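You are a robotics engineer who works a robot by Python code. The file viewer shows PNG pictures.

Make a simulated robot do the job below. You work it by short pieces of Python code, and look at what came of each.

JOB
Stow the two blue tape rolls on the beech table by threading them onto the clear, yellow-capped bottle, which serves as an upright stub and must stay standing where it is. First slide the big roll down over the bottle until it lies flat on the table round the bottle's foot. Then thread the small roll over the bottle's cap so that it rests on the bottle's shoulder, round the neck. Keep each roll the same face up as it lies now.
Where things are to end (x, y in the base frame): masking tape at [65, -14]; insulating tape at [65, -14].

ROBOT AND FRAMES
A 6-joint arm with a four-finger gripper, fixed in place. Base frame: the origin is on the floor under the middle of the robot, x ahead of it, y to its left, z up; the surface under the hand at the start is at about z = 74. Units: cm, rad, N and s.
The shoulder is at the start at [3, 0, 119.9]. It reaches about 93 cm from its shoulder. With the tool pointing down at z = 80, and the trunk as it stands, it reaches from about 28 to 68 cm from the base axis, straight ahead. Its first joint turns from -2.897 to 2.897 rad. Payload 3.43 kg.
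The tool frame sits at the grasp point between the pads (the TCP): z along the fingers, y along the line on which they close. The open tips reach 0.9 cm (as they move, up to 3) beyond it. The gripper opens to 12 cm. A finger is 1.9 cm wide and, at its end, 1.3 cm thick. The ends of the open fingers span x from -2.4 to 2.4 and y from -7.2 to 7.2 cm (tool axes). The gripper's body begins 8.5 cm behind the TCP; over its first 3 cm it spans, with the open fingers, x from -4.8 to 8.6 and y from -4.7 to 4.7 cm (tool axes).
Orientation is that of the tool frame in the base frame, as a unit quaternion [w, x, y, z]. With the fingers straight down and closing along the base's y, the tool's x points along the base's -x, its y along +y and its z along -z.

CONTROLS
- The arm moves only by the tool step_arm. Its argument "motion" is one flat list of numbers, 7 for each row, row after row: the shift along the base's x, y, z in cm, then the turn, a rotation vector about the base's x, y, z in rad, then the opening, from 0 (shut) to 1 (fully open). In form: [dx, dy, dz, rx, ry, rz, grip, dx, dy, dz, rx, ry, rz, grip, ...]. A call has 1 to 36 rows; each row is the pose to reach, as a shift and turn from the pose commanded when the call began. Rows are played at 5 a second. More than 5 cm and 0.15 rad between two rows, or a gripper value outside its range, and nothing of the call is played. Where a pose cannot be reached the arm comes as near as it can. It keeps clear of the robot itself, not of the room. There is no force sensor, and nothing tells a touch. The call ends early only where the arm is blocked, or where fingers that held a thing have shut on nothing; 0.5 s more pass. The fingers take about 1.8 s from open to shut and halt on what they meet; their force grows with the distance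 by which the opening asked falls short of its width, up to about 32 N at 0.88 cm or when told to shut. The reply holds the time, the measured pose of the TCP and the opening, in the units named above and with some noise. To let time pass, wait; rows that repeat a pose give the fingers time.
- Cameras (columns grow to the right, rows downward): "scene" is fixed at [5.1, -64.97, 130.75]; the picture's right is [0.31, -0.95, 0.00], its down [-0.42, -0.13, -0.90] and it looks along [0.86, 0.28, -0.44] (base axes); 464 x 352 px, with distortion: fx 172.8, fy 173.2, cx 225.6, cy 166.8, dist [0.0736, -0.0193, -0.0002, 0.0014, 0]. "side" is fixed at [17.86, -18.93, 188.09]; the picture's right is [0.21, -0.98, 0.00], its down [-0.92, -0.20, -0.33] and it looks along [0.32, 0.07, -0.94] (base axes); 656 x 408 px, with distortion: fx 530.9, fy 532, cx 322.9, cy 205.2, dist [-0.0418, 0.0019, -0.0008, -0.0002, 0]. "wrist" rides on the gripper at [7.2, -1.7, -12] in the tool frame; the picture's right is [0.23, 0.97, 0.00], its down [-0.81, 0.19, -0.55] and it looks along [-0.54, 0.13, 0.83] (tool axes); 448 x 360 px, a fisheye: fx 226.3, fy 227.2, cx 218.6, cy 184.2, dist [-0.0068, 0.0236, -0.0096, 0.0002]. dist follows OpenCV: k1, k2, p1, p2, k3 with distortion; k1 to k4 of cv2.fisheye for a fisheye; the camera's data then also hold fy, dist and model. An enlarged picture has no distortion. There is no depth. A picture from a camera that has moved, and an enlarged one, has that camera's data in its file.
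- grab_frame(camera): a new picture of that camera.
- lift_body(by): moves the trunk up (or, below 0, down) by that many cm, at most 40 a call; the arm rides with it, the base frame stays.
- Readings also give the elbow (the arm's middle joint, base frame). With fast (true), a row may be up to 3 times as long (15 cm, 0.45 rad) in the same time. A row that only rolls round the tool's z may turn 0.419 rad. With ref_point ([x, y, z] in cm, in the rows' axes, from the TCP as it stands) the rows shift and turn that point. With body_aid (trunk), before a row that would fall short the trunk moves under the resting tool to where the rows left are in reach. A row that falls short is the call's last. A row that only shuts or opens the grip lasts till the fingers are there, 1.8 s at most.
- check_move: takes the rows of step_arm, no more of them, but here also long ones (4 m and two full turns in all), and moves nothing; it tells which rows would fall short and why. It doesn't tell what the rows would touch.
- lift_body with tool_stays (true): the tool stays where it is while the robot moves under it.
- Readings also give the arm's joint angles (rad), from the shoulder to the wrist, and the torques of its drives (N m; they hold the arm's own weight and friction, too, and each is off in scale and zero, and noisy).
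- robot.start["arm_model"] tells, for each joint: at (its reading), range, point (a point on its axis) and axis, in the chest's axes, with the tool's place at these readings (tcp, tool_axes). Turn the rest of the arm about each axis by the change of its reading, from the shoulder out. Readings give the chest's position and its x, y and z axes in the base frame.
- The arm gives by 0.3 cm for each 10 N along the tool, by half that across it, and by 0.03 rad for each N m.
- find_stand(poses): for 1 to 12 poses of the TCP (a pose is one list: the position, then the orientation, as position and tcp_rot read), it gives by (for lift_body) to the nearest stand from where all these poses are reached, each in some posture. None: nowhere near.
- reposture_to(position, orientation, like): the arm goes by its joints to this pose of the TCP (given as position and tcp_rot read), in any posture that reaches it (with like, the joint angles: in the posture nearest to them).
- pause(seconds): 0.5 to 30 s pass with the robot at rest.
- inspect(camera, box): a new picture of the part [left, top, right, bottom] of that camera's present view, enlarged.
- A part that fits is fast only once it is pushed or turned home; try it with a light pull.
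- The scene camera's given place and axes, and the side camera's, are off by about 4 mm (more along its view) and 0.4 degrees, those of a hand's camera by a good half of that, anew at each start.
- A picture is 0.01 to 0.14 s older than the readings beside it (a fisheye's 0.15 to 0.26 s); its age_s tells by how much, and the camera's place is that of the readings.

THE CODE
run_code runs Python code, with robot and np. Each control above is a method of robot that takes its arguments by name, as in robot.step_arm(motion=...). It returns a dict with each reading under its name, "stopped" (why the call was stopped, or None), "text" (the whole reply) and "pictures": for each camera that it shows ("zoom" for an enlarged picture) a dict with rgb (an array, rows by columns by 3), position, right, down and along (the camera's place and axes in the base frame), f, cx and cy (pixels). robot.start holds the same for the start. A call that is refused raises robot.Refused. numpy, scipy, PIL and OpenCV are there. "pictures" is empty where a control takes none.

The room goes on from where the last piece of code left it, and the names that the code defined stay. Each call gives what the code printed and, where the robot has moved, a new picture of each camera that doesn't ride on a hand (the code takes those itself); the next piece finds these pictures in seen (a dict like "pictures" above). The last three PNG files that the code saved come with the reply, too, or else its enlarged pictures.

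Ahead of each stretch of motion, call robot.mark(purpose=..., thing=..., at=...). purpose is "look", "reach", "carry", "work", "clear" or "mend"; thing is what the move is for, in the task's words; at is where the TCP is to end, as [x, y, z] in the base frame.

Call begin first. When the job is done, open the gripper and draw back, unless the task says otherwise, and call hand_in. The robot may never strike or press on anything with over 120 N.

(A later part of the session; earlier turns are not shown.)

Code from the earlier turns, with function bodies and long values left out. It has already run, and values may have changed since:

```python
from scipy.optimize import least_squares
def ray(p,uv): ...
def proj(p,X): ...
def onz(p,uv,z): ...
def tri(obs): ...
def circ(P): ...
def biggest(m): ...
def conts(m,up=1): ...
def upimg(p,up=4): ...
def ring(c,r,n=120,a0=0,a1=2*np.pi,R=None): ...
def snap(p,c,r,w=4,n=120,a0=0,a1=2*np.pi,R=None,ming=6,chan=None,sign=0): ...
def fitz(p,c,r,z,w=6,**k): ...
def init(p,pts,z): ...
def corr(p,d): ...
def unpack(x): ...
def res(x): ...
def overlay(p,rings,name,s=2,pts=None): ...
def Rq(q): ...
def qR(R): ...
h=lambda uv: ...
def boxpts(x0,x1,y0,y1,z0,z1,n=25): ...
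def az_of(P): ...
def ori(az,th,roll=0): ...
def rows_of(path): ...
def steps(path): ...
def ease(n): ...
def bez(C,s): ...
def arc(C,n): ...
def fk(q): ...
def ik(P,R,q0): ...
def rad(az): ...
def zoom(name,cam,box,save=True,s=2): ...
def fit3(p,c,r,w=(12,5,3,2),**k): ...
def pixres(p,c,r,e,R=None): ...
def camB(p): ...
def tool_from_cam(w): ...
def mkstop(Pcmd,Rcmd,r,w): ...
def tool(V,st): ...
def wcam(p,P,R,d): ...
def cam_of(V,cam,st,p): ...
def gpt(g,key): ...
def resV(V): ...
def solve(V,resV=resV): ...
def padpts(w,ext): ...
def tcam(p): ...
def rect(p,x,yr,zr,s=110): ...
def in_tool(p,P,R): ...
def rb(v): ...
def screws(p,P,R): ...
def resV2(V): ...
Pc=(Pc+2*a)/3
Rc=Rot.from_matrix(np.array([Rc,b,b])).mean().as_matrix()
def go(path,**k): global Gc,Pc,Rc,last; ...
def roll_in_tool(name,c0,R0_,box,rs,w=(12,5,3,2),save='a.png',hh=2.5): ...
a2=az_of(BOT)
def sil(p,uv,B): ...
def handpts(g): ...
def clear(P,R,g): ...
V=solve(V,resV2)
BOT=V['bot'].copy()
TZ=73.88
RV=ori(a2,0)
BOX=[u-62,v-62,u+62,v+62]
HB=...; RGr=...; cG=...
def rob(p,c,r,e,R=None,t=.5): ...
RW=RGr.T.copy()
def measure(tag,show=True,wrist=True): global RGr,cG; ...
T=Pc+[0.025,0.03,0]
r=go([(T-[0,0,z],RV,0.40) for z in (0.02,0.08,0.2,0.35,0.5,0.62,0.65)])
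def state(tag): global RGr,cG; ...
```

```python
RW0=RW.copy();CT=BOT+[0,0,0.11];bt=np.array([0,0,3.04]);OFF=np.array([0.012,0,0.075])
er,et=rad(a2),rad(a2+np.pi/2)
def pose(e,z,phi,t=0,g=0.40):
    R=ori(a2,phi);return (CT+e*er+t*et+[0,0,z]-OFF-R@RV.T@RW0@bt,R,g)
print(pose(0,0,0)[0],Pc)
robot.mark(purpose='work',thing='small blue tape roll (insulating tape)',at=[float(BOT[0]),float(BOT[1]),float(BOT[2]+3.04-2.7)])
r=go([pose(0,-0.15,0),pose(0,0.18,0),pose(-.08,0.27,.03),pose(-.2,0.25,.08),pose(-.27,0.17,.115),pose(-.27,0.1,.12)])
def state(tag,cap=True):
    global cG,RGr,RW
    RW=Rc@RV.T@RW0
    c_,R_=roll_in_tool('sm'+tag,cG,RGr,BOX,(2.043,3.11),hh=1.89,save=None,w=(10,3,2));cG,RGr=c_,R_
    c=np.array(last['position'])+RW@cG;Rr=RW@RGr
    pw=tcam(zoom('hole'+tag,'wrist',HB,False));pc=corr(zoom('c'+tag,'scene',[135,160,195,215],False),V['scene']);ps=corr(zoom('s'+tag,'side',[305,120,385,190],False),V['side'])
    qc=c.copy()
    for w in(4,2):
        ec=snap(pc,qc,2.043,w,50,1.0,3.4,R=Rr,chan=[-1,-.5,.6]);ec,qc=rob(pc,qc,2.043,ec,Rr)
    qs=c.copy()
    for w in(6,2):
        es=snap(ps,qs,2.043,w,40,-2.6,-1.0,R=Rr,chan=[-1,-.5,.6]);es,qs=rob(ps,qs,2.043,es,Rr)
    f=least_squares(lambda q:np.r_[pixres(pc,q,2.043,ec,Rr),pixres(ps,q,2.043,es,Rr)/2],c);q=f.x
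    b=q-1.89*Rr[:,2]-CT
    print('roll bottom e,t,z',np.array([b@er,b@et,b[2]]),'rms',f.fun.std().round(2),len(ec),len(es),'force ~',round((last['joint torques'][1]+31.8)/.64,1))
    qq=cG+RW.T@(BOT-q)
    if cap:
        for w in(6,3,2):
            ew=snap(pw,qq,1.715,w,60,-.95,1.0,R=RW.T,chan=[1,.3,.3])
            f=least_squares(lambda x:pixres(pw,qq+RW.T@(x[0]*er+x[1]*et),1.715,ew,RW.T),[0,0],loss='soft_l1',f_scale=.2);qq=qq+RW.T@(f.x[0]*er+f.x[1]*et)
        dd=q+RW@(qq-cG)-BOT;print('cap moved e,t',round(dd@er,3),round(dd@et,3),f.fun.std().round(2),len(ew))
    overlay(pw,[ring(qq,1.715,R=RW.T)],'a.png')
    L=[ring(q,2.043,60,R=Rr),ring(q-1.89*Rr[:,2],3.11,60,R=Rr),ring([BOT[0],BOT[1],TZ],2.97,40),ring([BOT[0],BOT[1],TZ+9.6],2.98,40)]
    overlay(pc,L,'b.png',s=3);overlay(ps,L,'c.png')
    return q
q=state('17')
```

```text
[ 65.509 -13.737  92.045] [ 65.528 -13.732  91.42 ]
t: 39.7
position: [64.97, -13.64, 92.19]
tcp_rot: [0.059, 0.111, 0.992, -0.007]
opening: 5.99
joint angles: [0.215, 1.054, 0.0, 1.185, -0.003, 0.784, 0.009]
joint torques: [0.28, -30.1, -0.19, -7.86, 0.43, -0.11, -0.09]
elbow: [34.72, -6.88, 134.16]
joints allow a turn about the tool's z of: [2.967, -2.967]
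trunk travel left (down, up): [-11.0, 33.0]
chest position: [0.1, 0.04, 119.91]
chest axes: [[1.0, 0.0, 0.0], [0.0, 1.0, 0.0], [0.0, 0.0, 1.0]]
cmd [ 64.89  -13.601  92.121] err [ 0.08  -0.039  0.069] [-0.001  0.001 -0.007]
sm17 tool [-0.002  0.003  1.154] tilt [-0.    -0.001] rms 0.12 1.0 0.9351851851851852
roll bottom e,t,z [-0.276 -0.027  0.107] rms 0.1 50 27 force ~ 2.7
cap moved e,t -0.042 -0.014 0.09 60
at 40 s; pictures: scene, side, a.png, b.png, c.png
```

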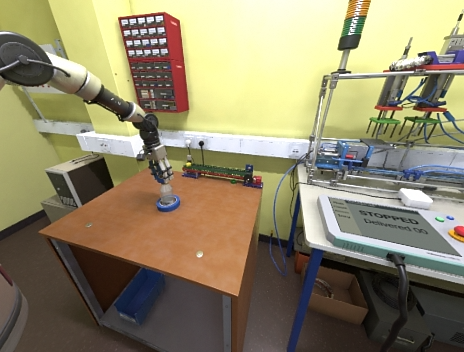

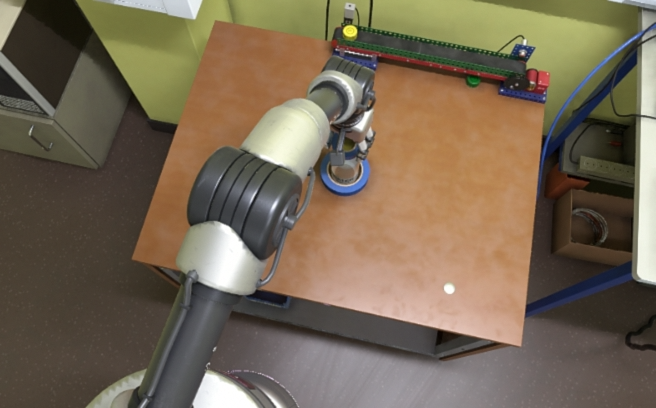

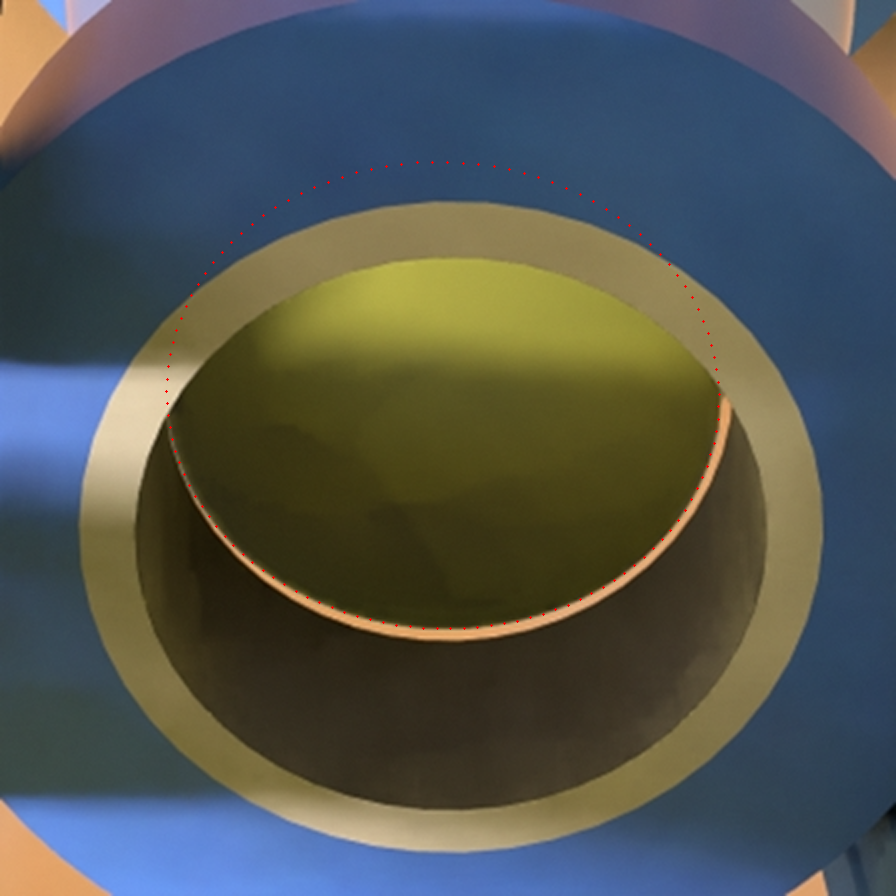

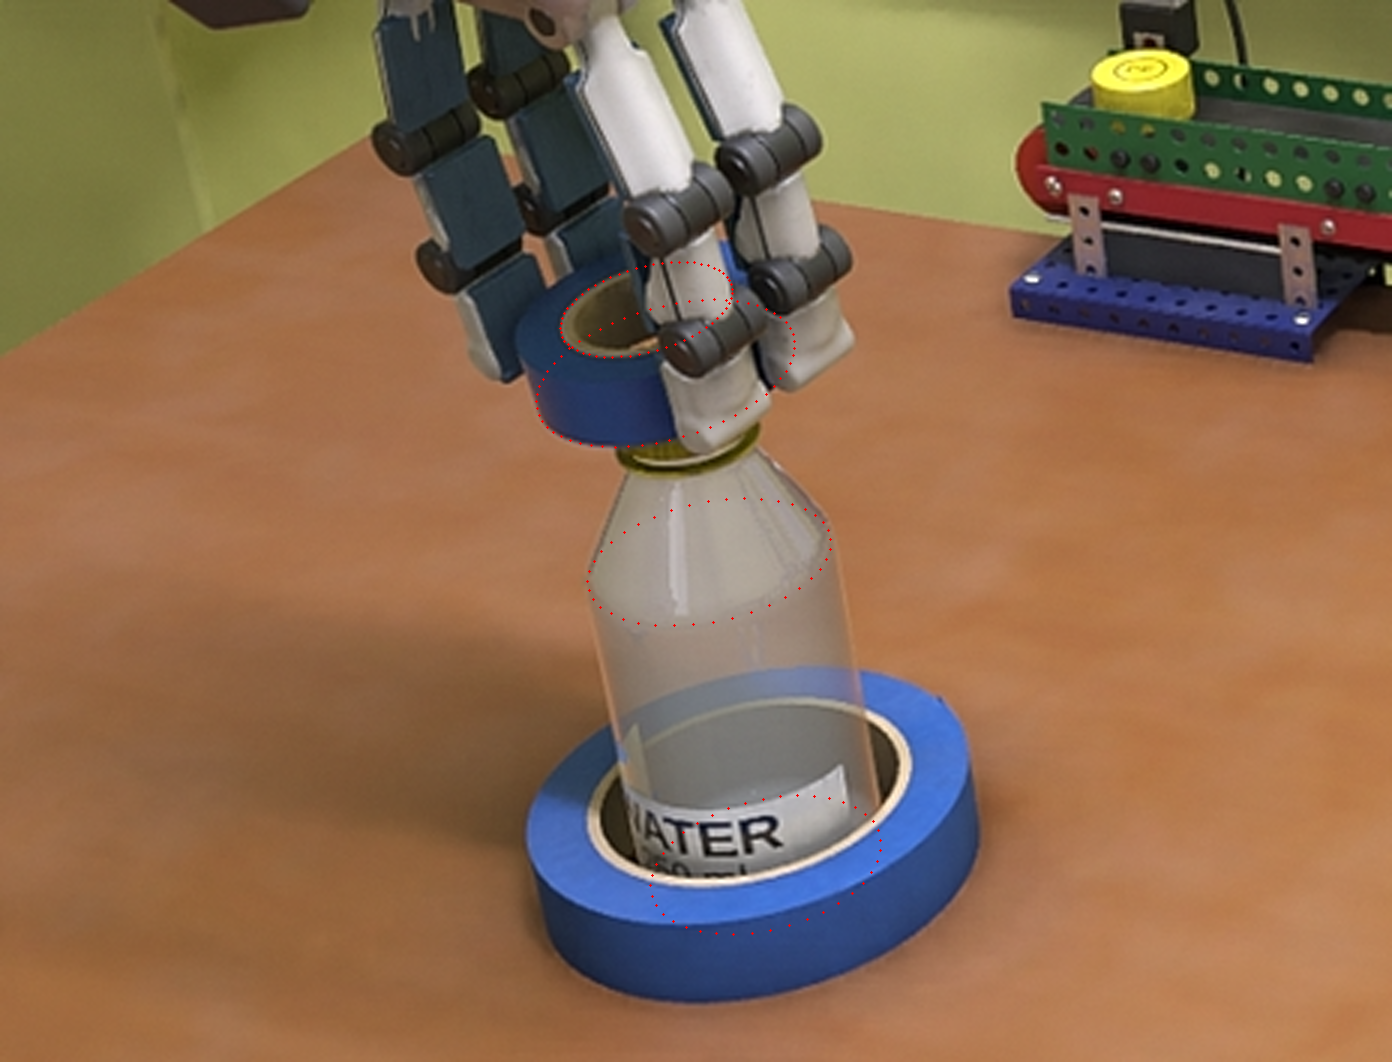

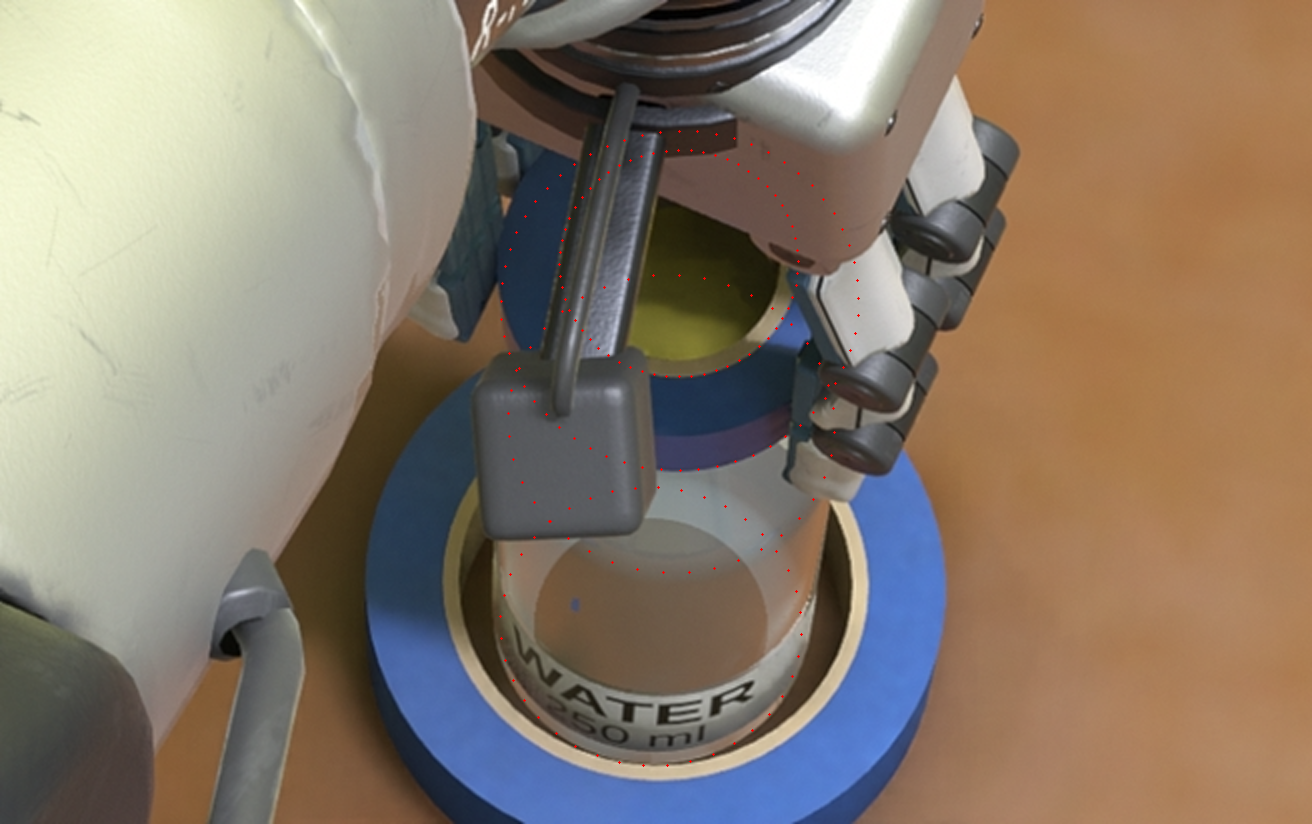

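```python
r=go([pose(-.2,0.08,.12,.01),pose(-.08,0.07,.12,.01),pose(.04,0.06,.12,.01),pose(.13,0.04,.12,.01),pose(.15,0.02,.118,.01)])
q=state('18')
```

```text
t: 40.8
position: [65.23, -13.67, 92.07]
tcp_rot: [0.058, 0.11, 0.992, -0.007]
opening: 5.99
joint angles: [0.216, 1.068, 0.0, 1.157, -0.003, 0.798, 0.007]
joint torques: [0.91, -30.63, -0.42, -7.88, 0.49, 0.03, -0.11]
elbow: [35.12, -6.96, 133.53]
joints allow a turn about the tool's z of: [2.967, -2.967]
trunk travel left (down, up): [-11.0, 33.0]
chest position: [0.11, 0.04, 119.92]
chest axes: [[1.0, 0.0, -0.0001], [0.0, 1.0, 0.0], [0.0001, 0.0, 1.0]]
cmd [ 65.309 -13.683  92.042] err [-0.079  0.013  0.028] [-0.001  0.001 -0.005]
sm18 tool [-0.003  0.003  1.154] tilt [-0. -0.] rms 0.13 1.0 0.9439252336448598
roll bottom e,t,z [ 0.112 -0.059 -0.05 ] rms 0.15 50 23 force ~ 1.8
cap moved e,t 0.083 -0.061 0.07 60
at 41 s; pictures: scene, side, a.png, b.png, c.png
```

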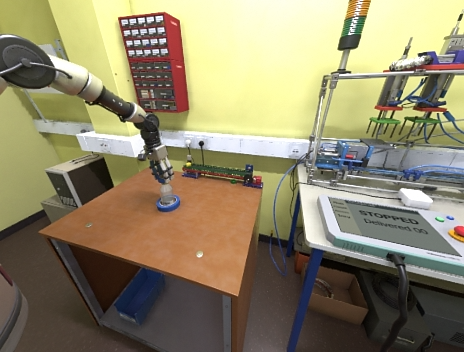

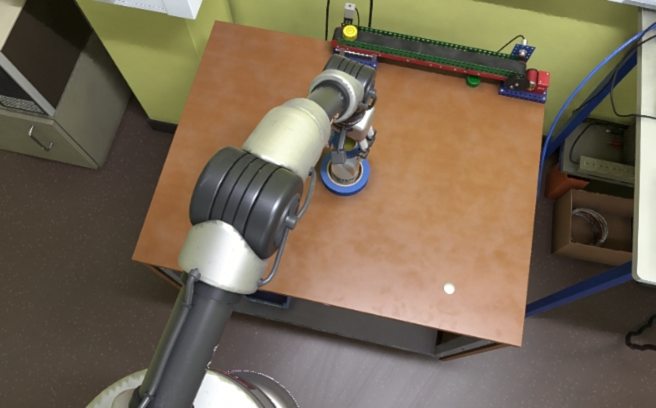

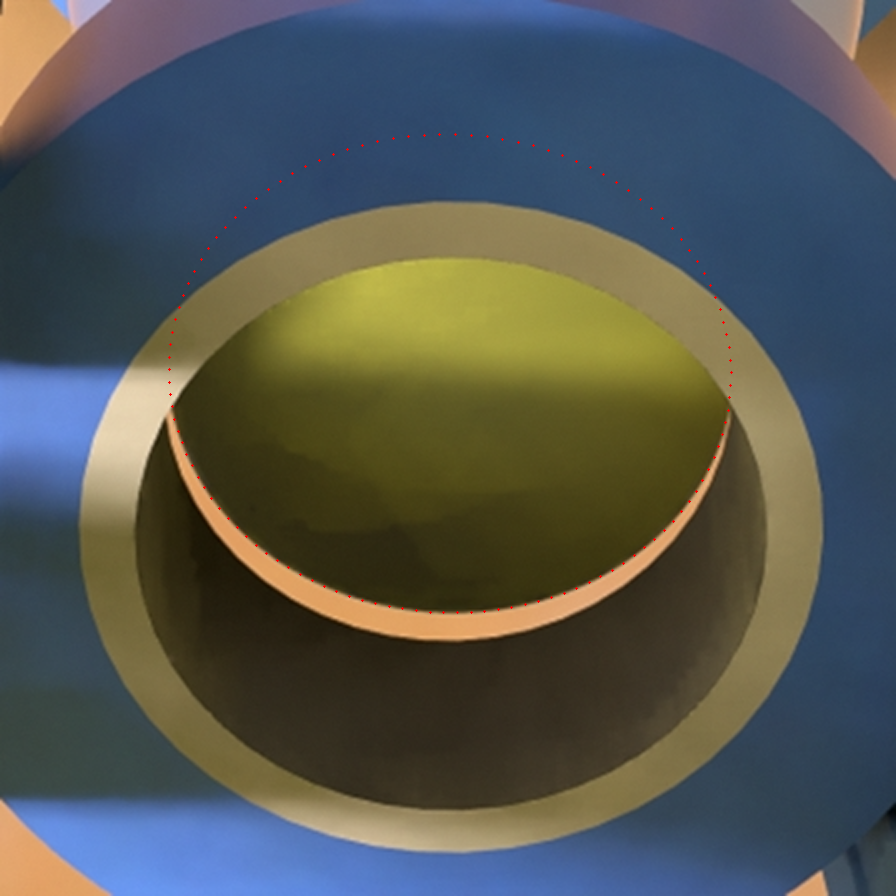

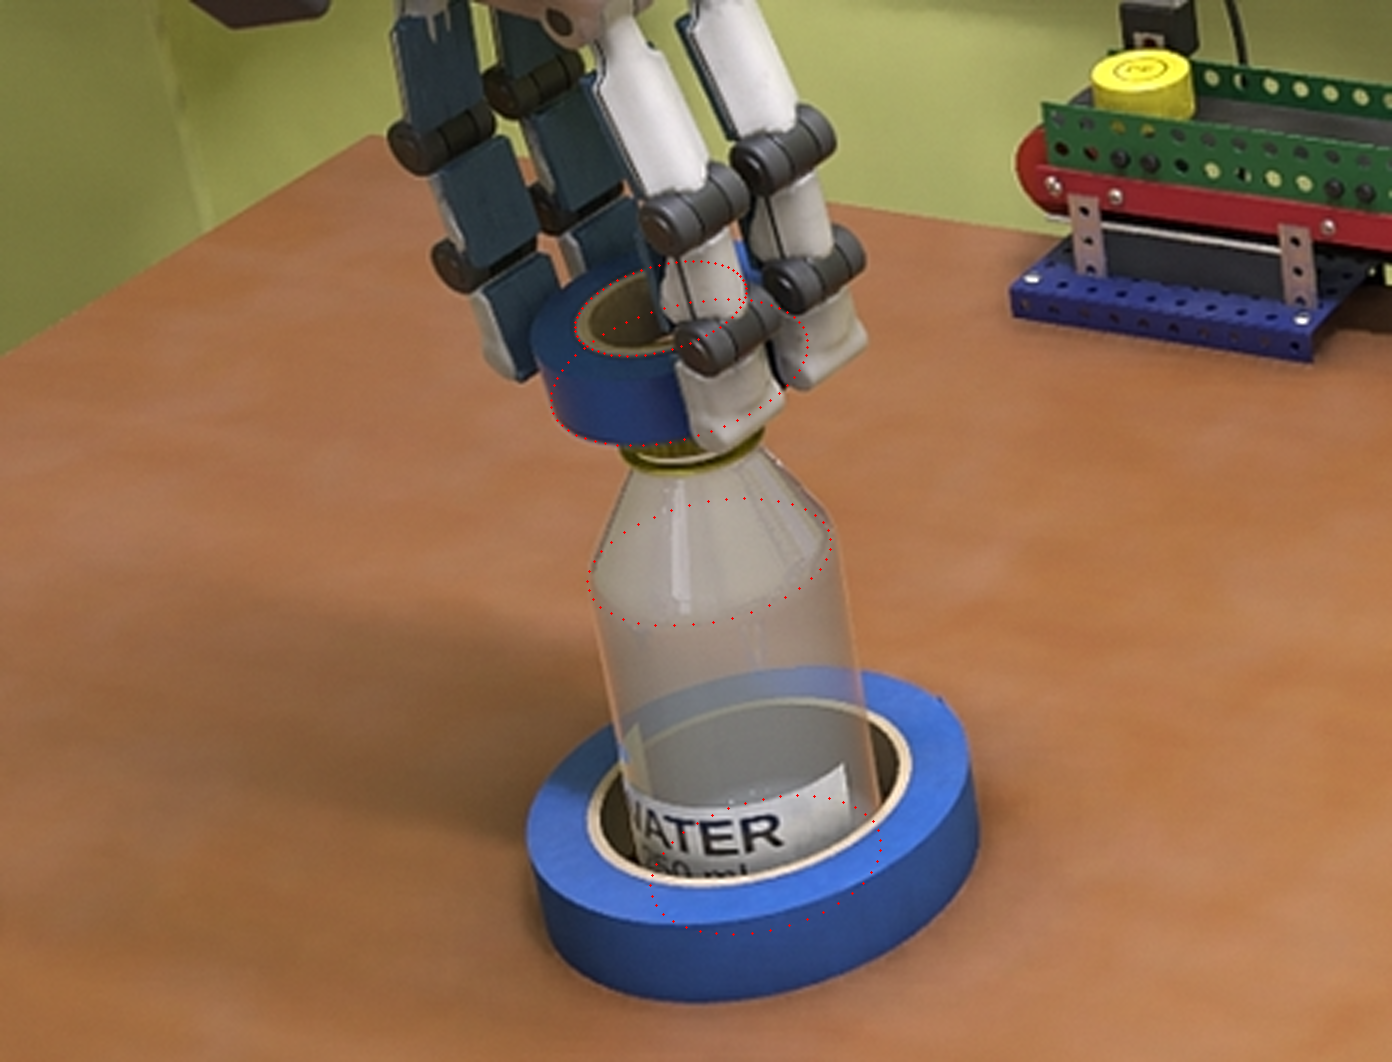

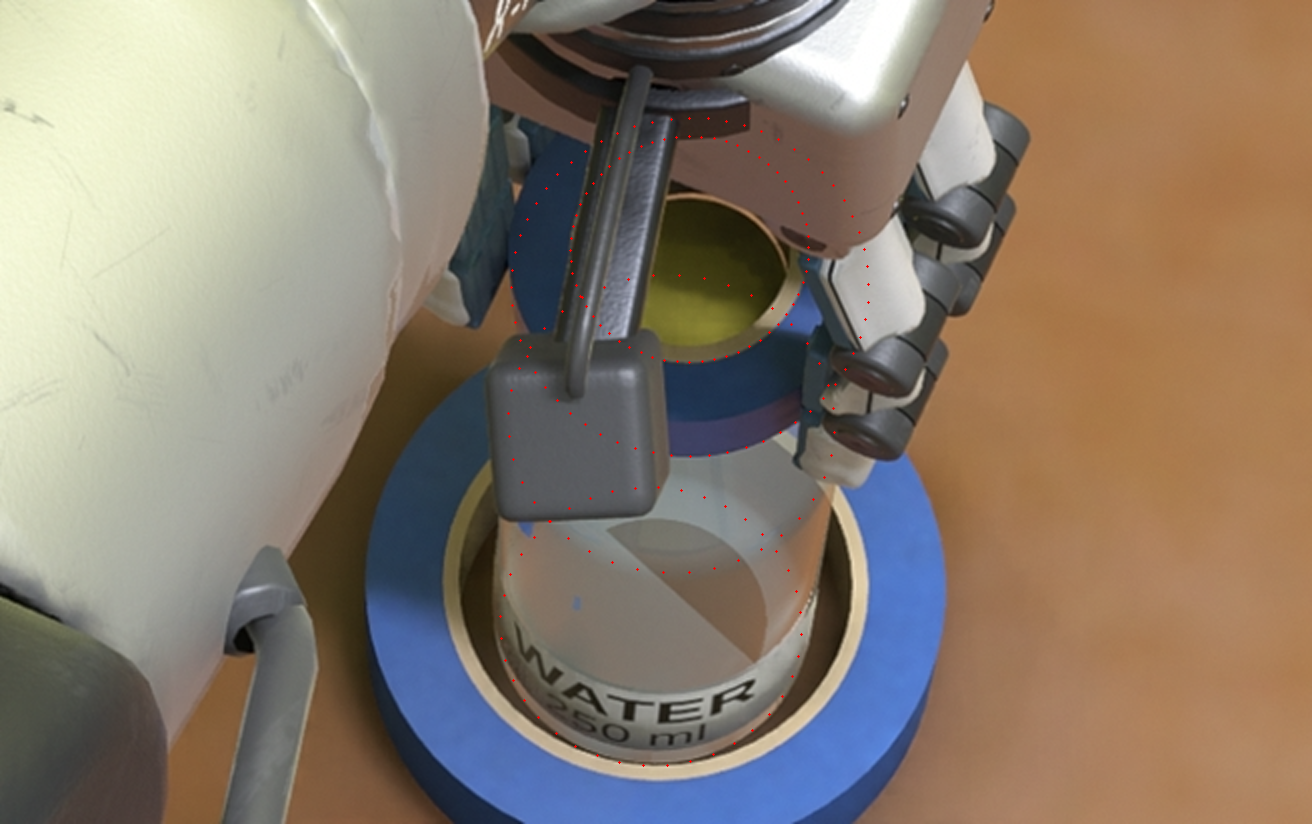

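```python
r=go([pose(.16,-0.01,.105,.03),pose(.17,-0.06,.08,.03),pose(.17,-0.12,.055,.03),pose(.17,-0.19,.03,.03),pose(.15,-0.28,.012,.03),pose(.11,-0.4,.002,.03),pose(.07,-0.5,0,.03)])
q=state('19',cap=False)
```

```text
t: 42.4
position: [65.57, -13.82, 91.82]
tcp_rot: [0.003, 0.111, 0.994, 0.001]
opening: 5.99
joint angles: [0.218, 1.175, 0.0, 0.932, 0.005, 1.03, 0.002]
joint torques: [0.4, -29.49, -0.29, -7.12, 0.42, -0.16, -0.07]
elbow: [36.22, -7.46, 129.95]
joints allow a turn about the tool's z of: [2.967, -2.967]
trunk travel left (down, up): [-11.0, 33.0]
chest position: [0.07, 0.05, 119.92]
chest axes: [[1.0, 0.0, 0.0003], [0.0, 1.0, -0.0001], [-0.0003, 0.0001, 1.0]]
cmd [ 65.584 -13.723  91.545] err [-0.014 -0.097  0.275] [ 0.001 -0.006 -0.006]
sm19 tool [0.    0.002 1.15 ] tilt [0.001 0.001] rms 0.12 1.0 0.8956521739130435
roll bottom e,t,z [ 0.068 -0.016 -0.26 ] rms 0.13 50 40 force ~ 3.6
at 42 s; pictures: scene, side, a.png, b.png, c.png
```

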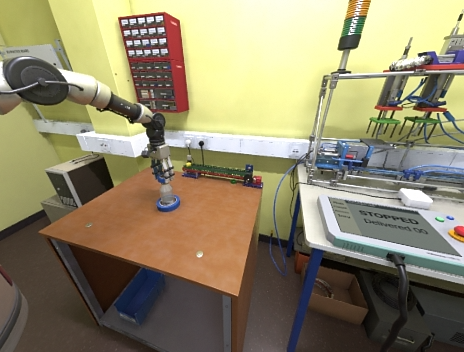

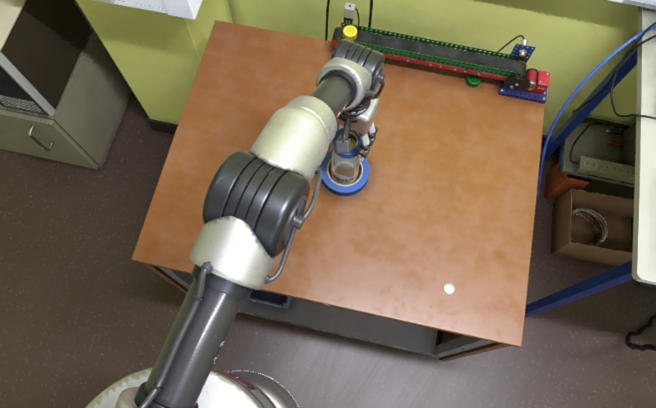

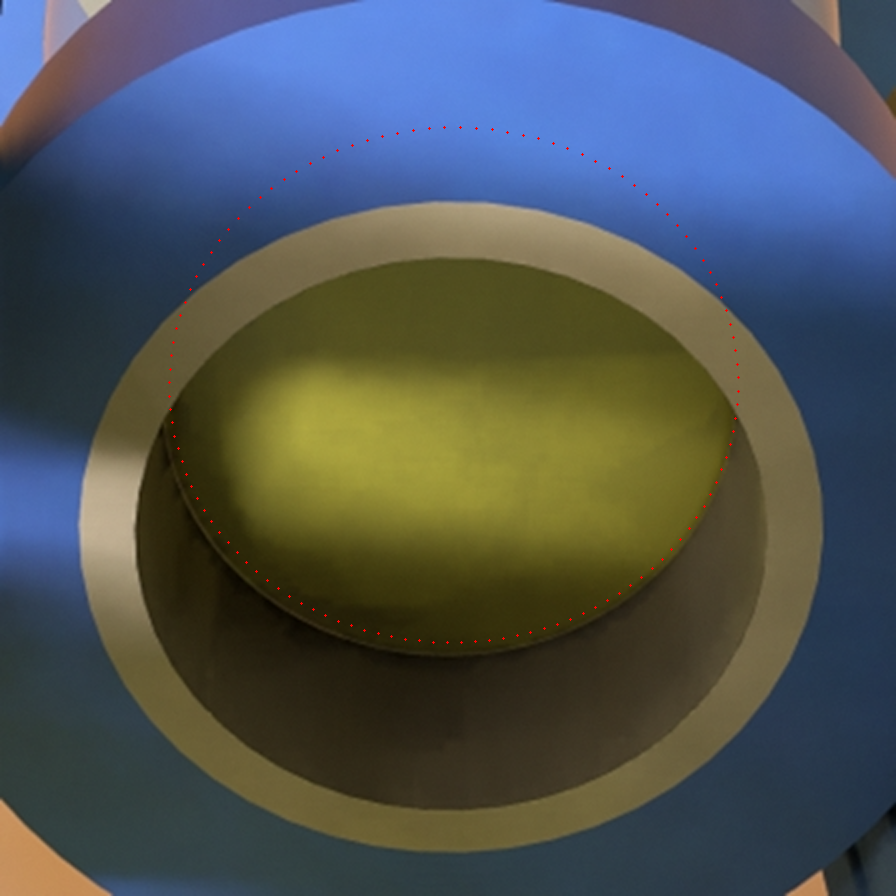

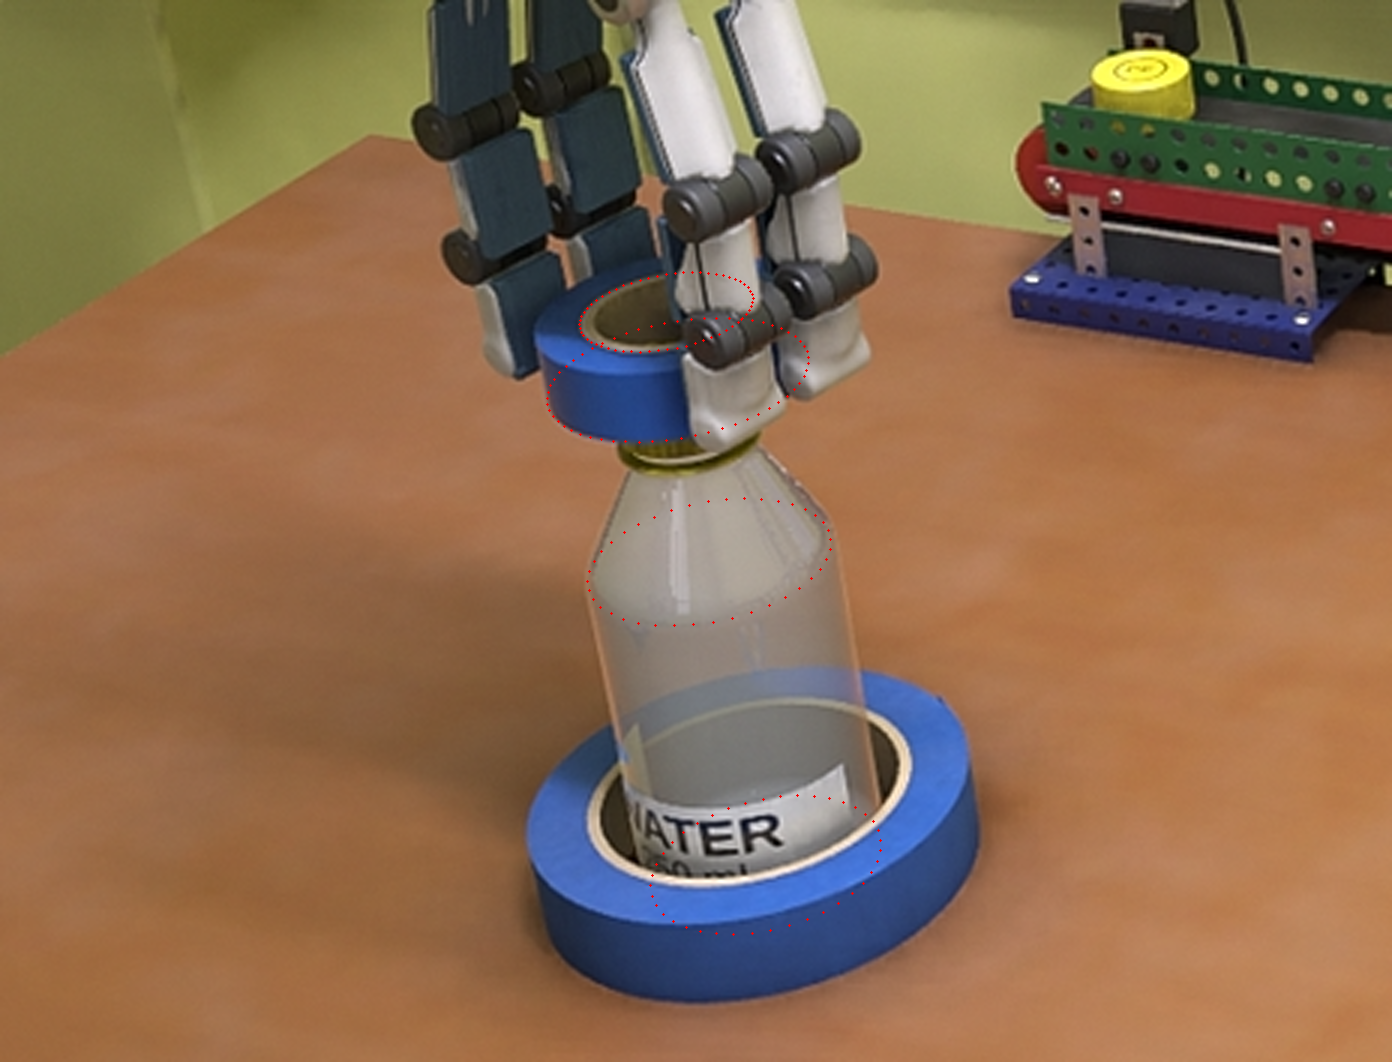

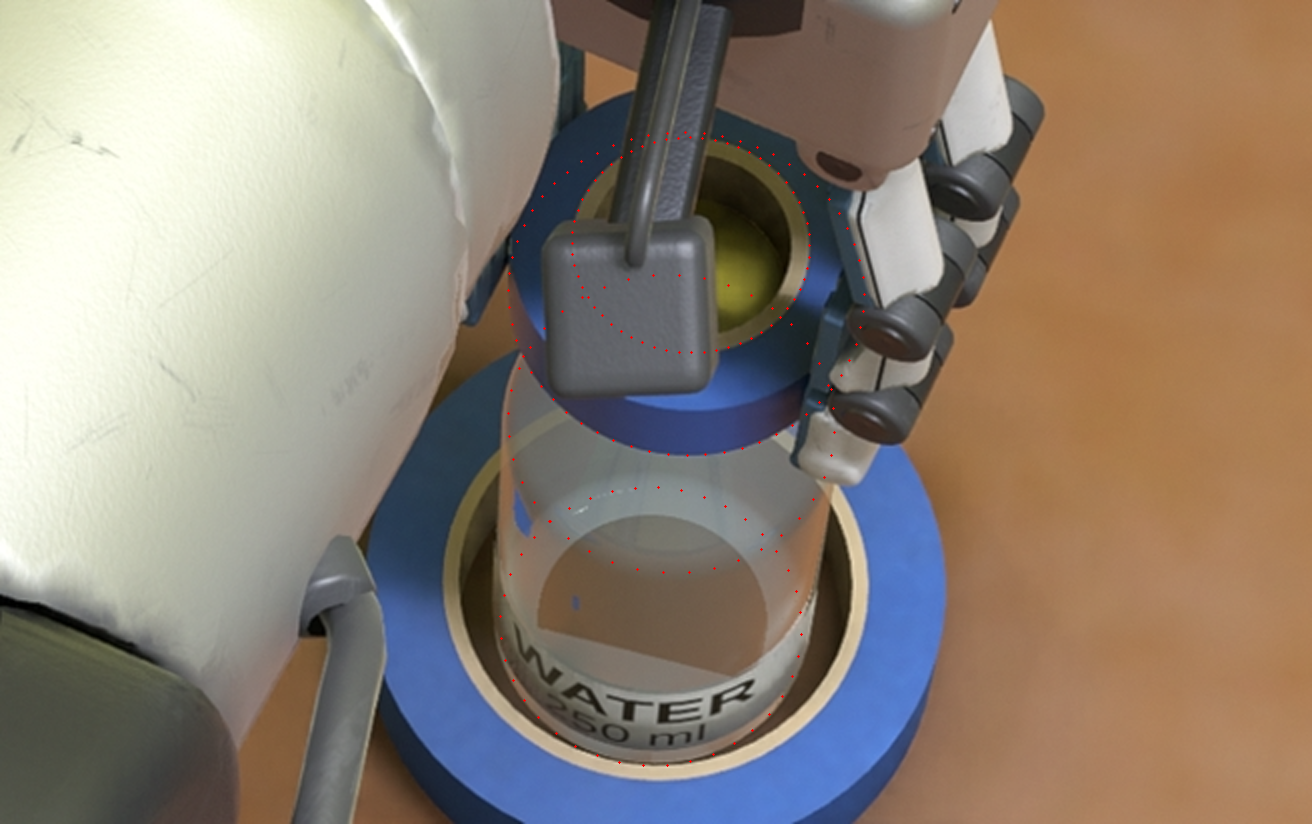

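```python
r=go([pose(.04,-0.6,-.002,.03),pose(.01,-0.78,-.004,.03),pose(0,-1.0,-.004,.03),pose(0,-1.2,-.004,.03),pose(0,-1.35,-.004,.03)])
q=state('20',cap=False)
```

```text
t: 43.7
position: [65.71, -13.64, 90.77]
tcp_rot: [0.0, 0.11, 0.994, 0.0]
opening: 5.99
joint angles: [0.216, 1.199, 0.0, 0.916, 0.0, 1.03, 0.005]
joint torques: [0.25, -31.42, -0.17, -7.83, 0.42, 0.12, -0.1]
elbow: [36.35, -7.26, 129.45]
joints allow a turn about the tool's z of: [2.967, -2.967]
trunk travel left (down, up): [-11.0, 33.0]
chest position: [0.1, 0.04, 119.91]
chest axes: [[1.0, 0.0, 0.0], [0.0, 1.0, 0.0], [0.0, 0.0, 1.0]]
cmd [ 65.528 -13.711  90.695] err [0.182 0.071 0.075] [-0.001 -0.004 -0.004]
sm20 tool [-0.     0.002  1.151] tilt [-0.  0.] rms 0.12 1.0 0.8947368421052632
roll bottom e,t,z [ 0.036 -0.024 -1.322] rms 0.11 50 40 force ~ 0.6
at 44 s; pictures: scene, side, a.png, b.png, c.png
```

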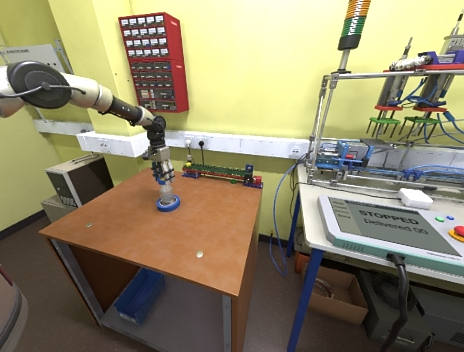

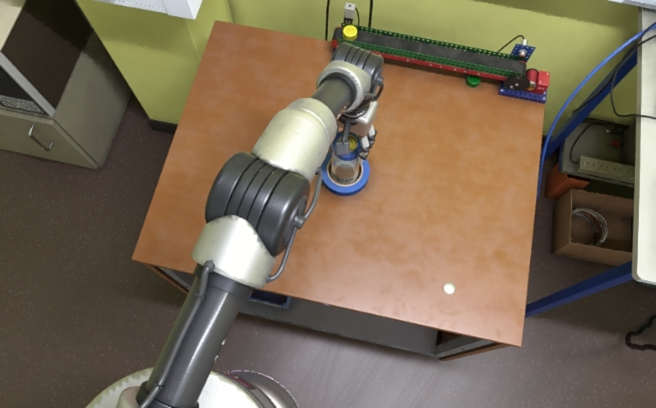

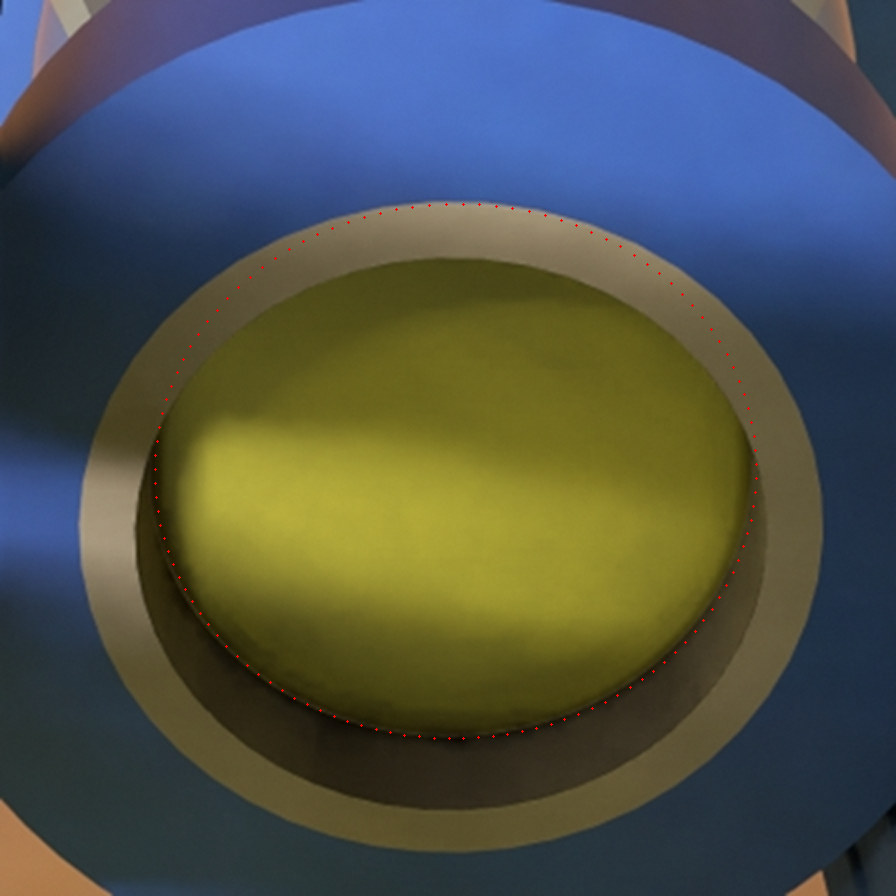

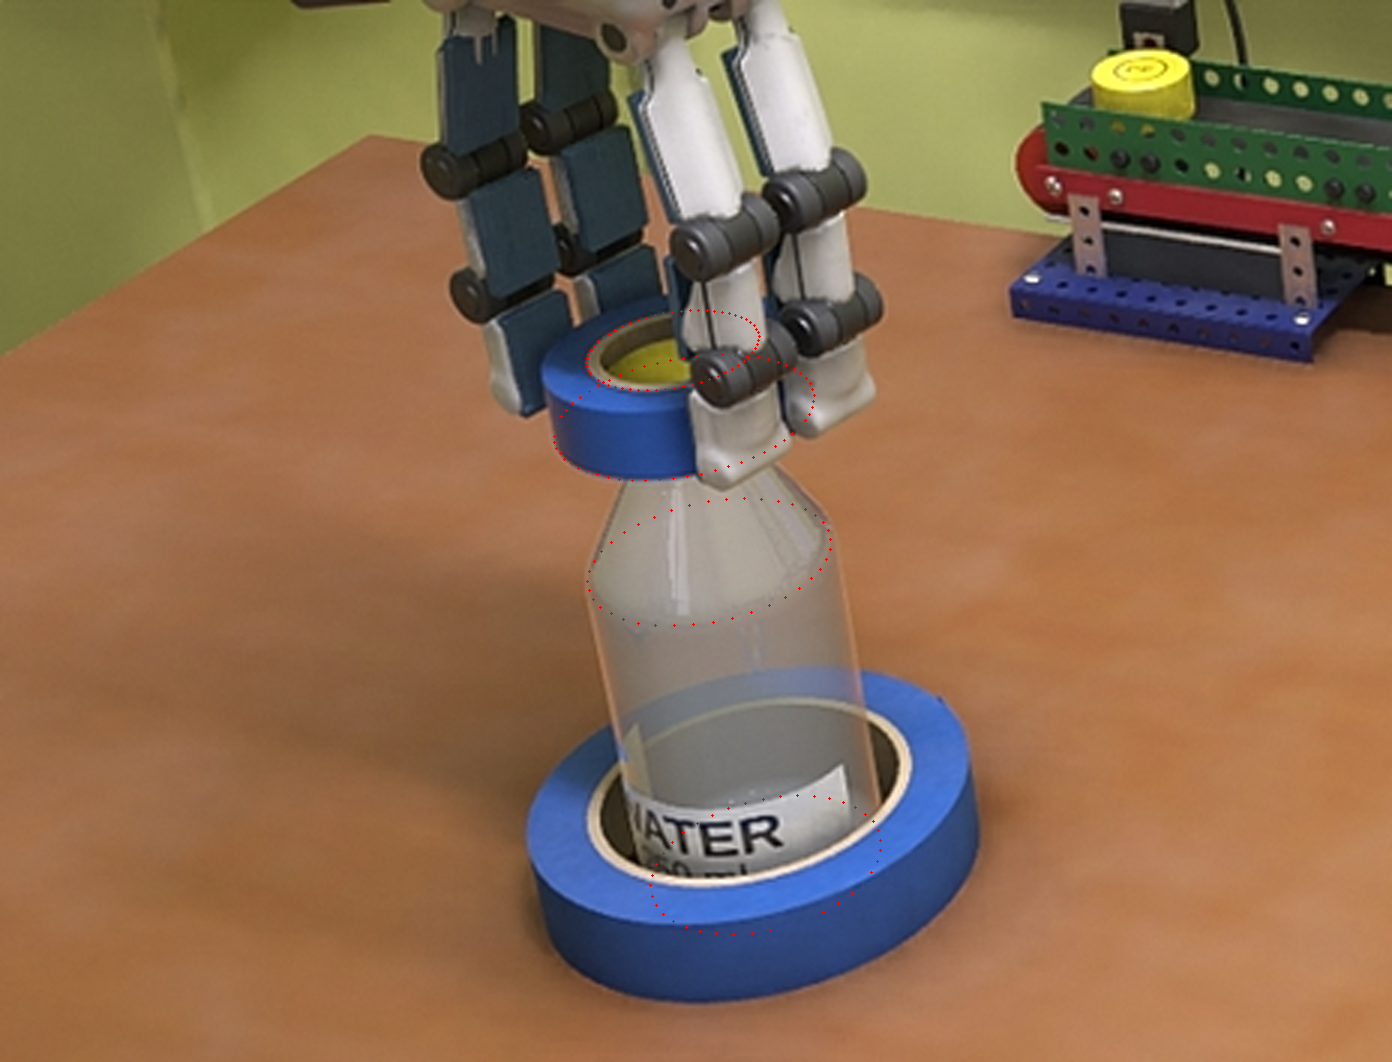

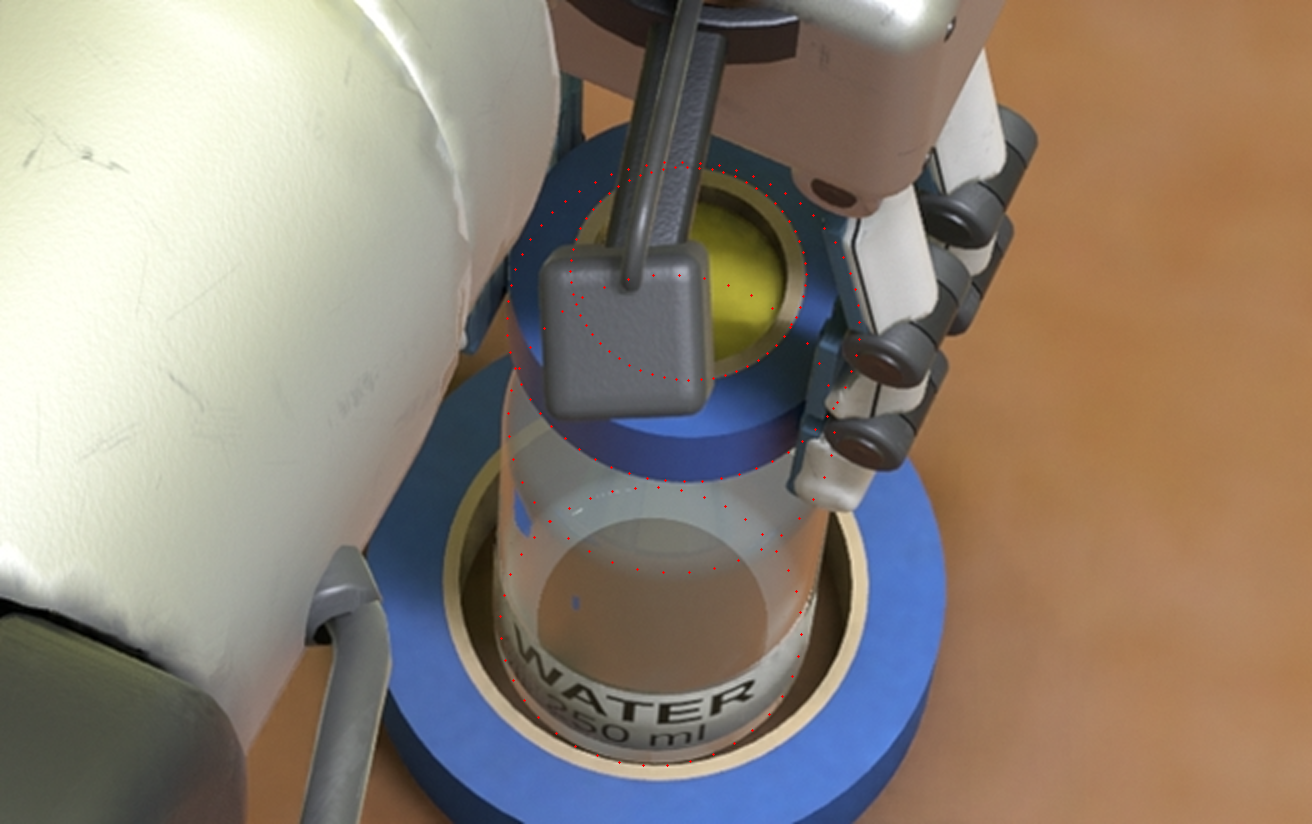

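```python
r=go([pose(-.01,-1.35-1.72*s,-.004,.035) for s in ease(7)])
q=state('21',cap=False)
```

```text
t: 45.3
position: [65.61, -13.75, 89.47]
tcp_rot: [0.001, 0.11, 0.994, -0.001]
opening: 5.99
joint angles: [0.216, 1.225, 0.0, 0.902, -0.002, 1.016, 0.007]
joint torques: [0.37, -24.57, -0.26, -5.57, 0.38, -0.03, -0.11]
elbow: [36.76, -7.13, 128.59]
joints allow a turn about the tool's z of: [2.967, -2.967]
trunk travel left (down, up): [-11.0, 33.0]
chest position: [-0.09, 0.05, 119.93]
chest axes: [[1.0, 0.0, 0.0007], [0.0, 1.0, -0.0001], [-0.0007, 0.0001, 1.0]]
cmd [ 65.519 -13.704  88.975] err [ 0.091 -0.046  0.495] [-0.003 -0.006 -0.004]
sm21 tool [0.    0.002 1.151] tilt [0.    0.001] rms 0.14 0.8947368421052632 0.9009009009009009
roll bottom e,t,z [ 0.032 -0.02  -2.624] rms 0.1 34 40 force ~ 11.3
at 45 s; pictures: scene, side, a.png, b.png, c.png
```

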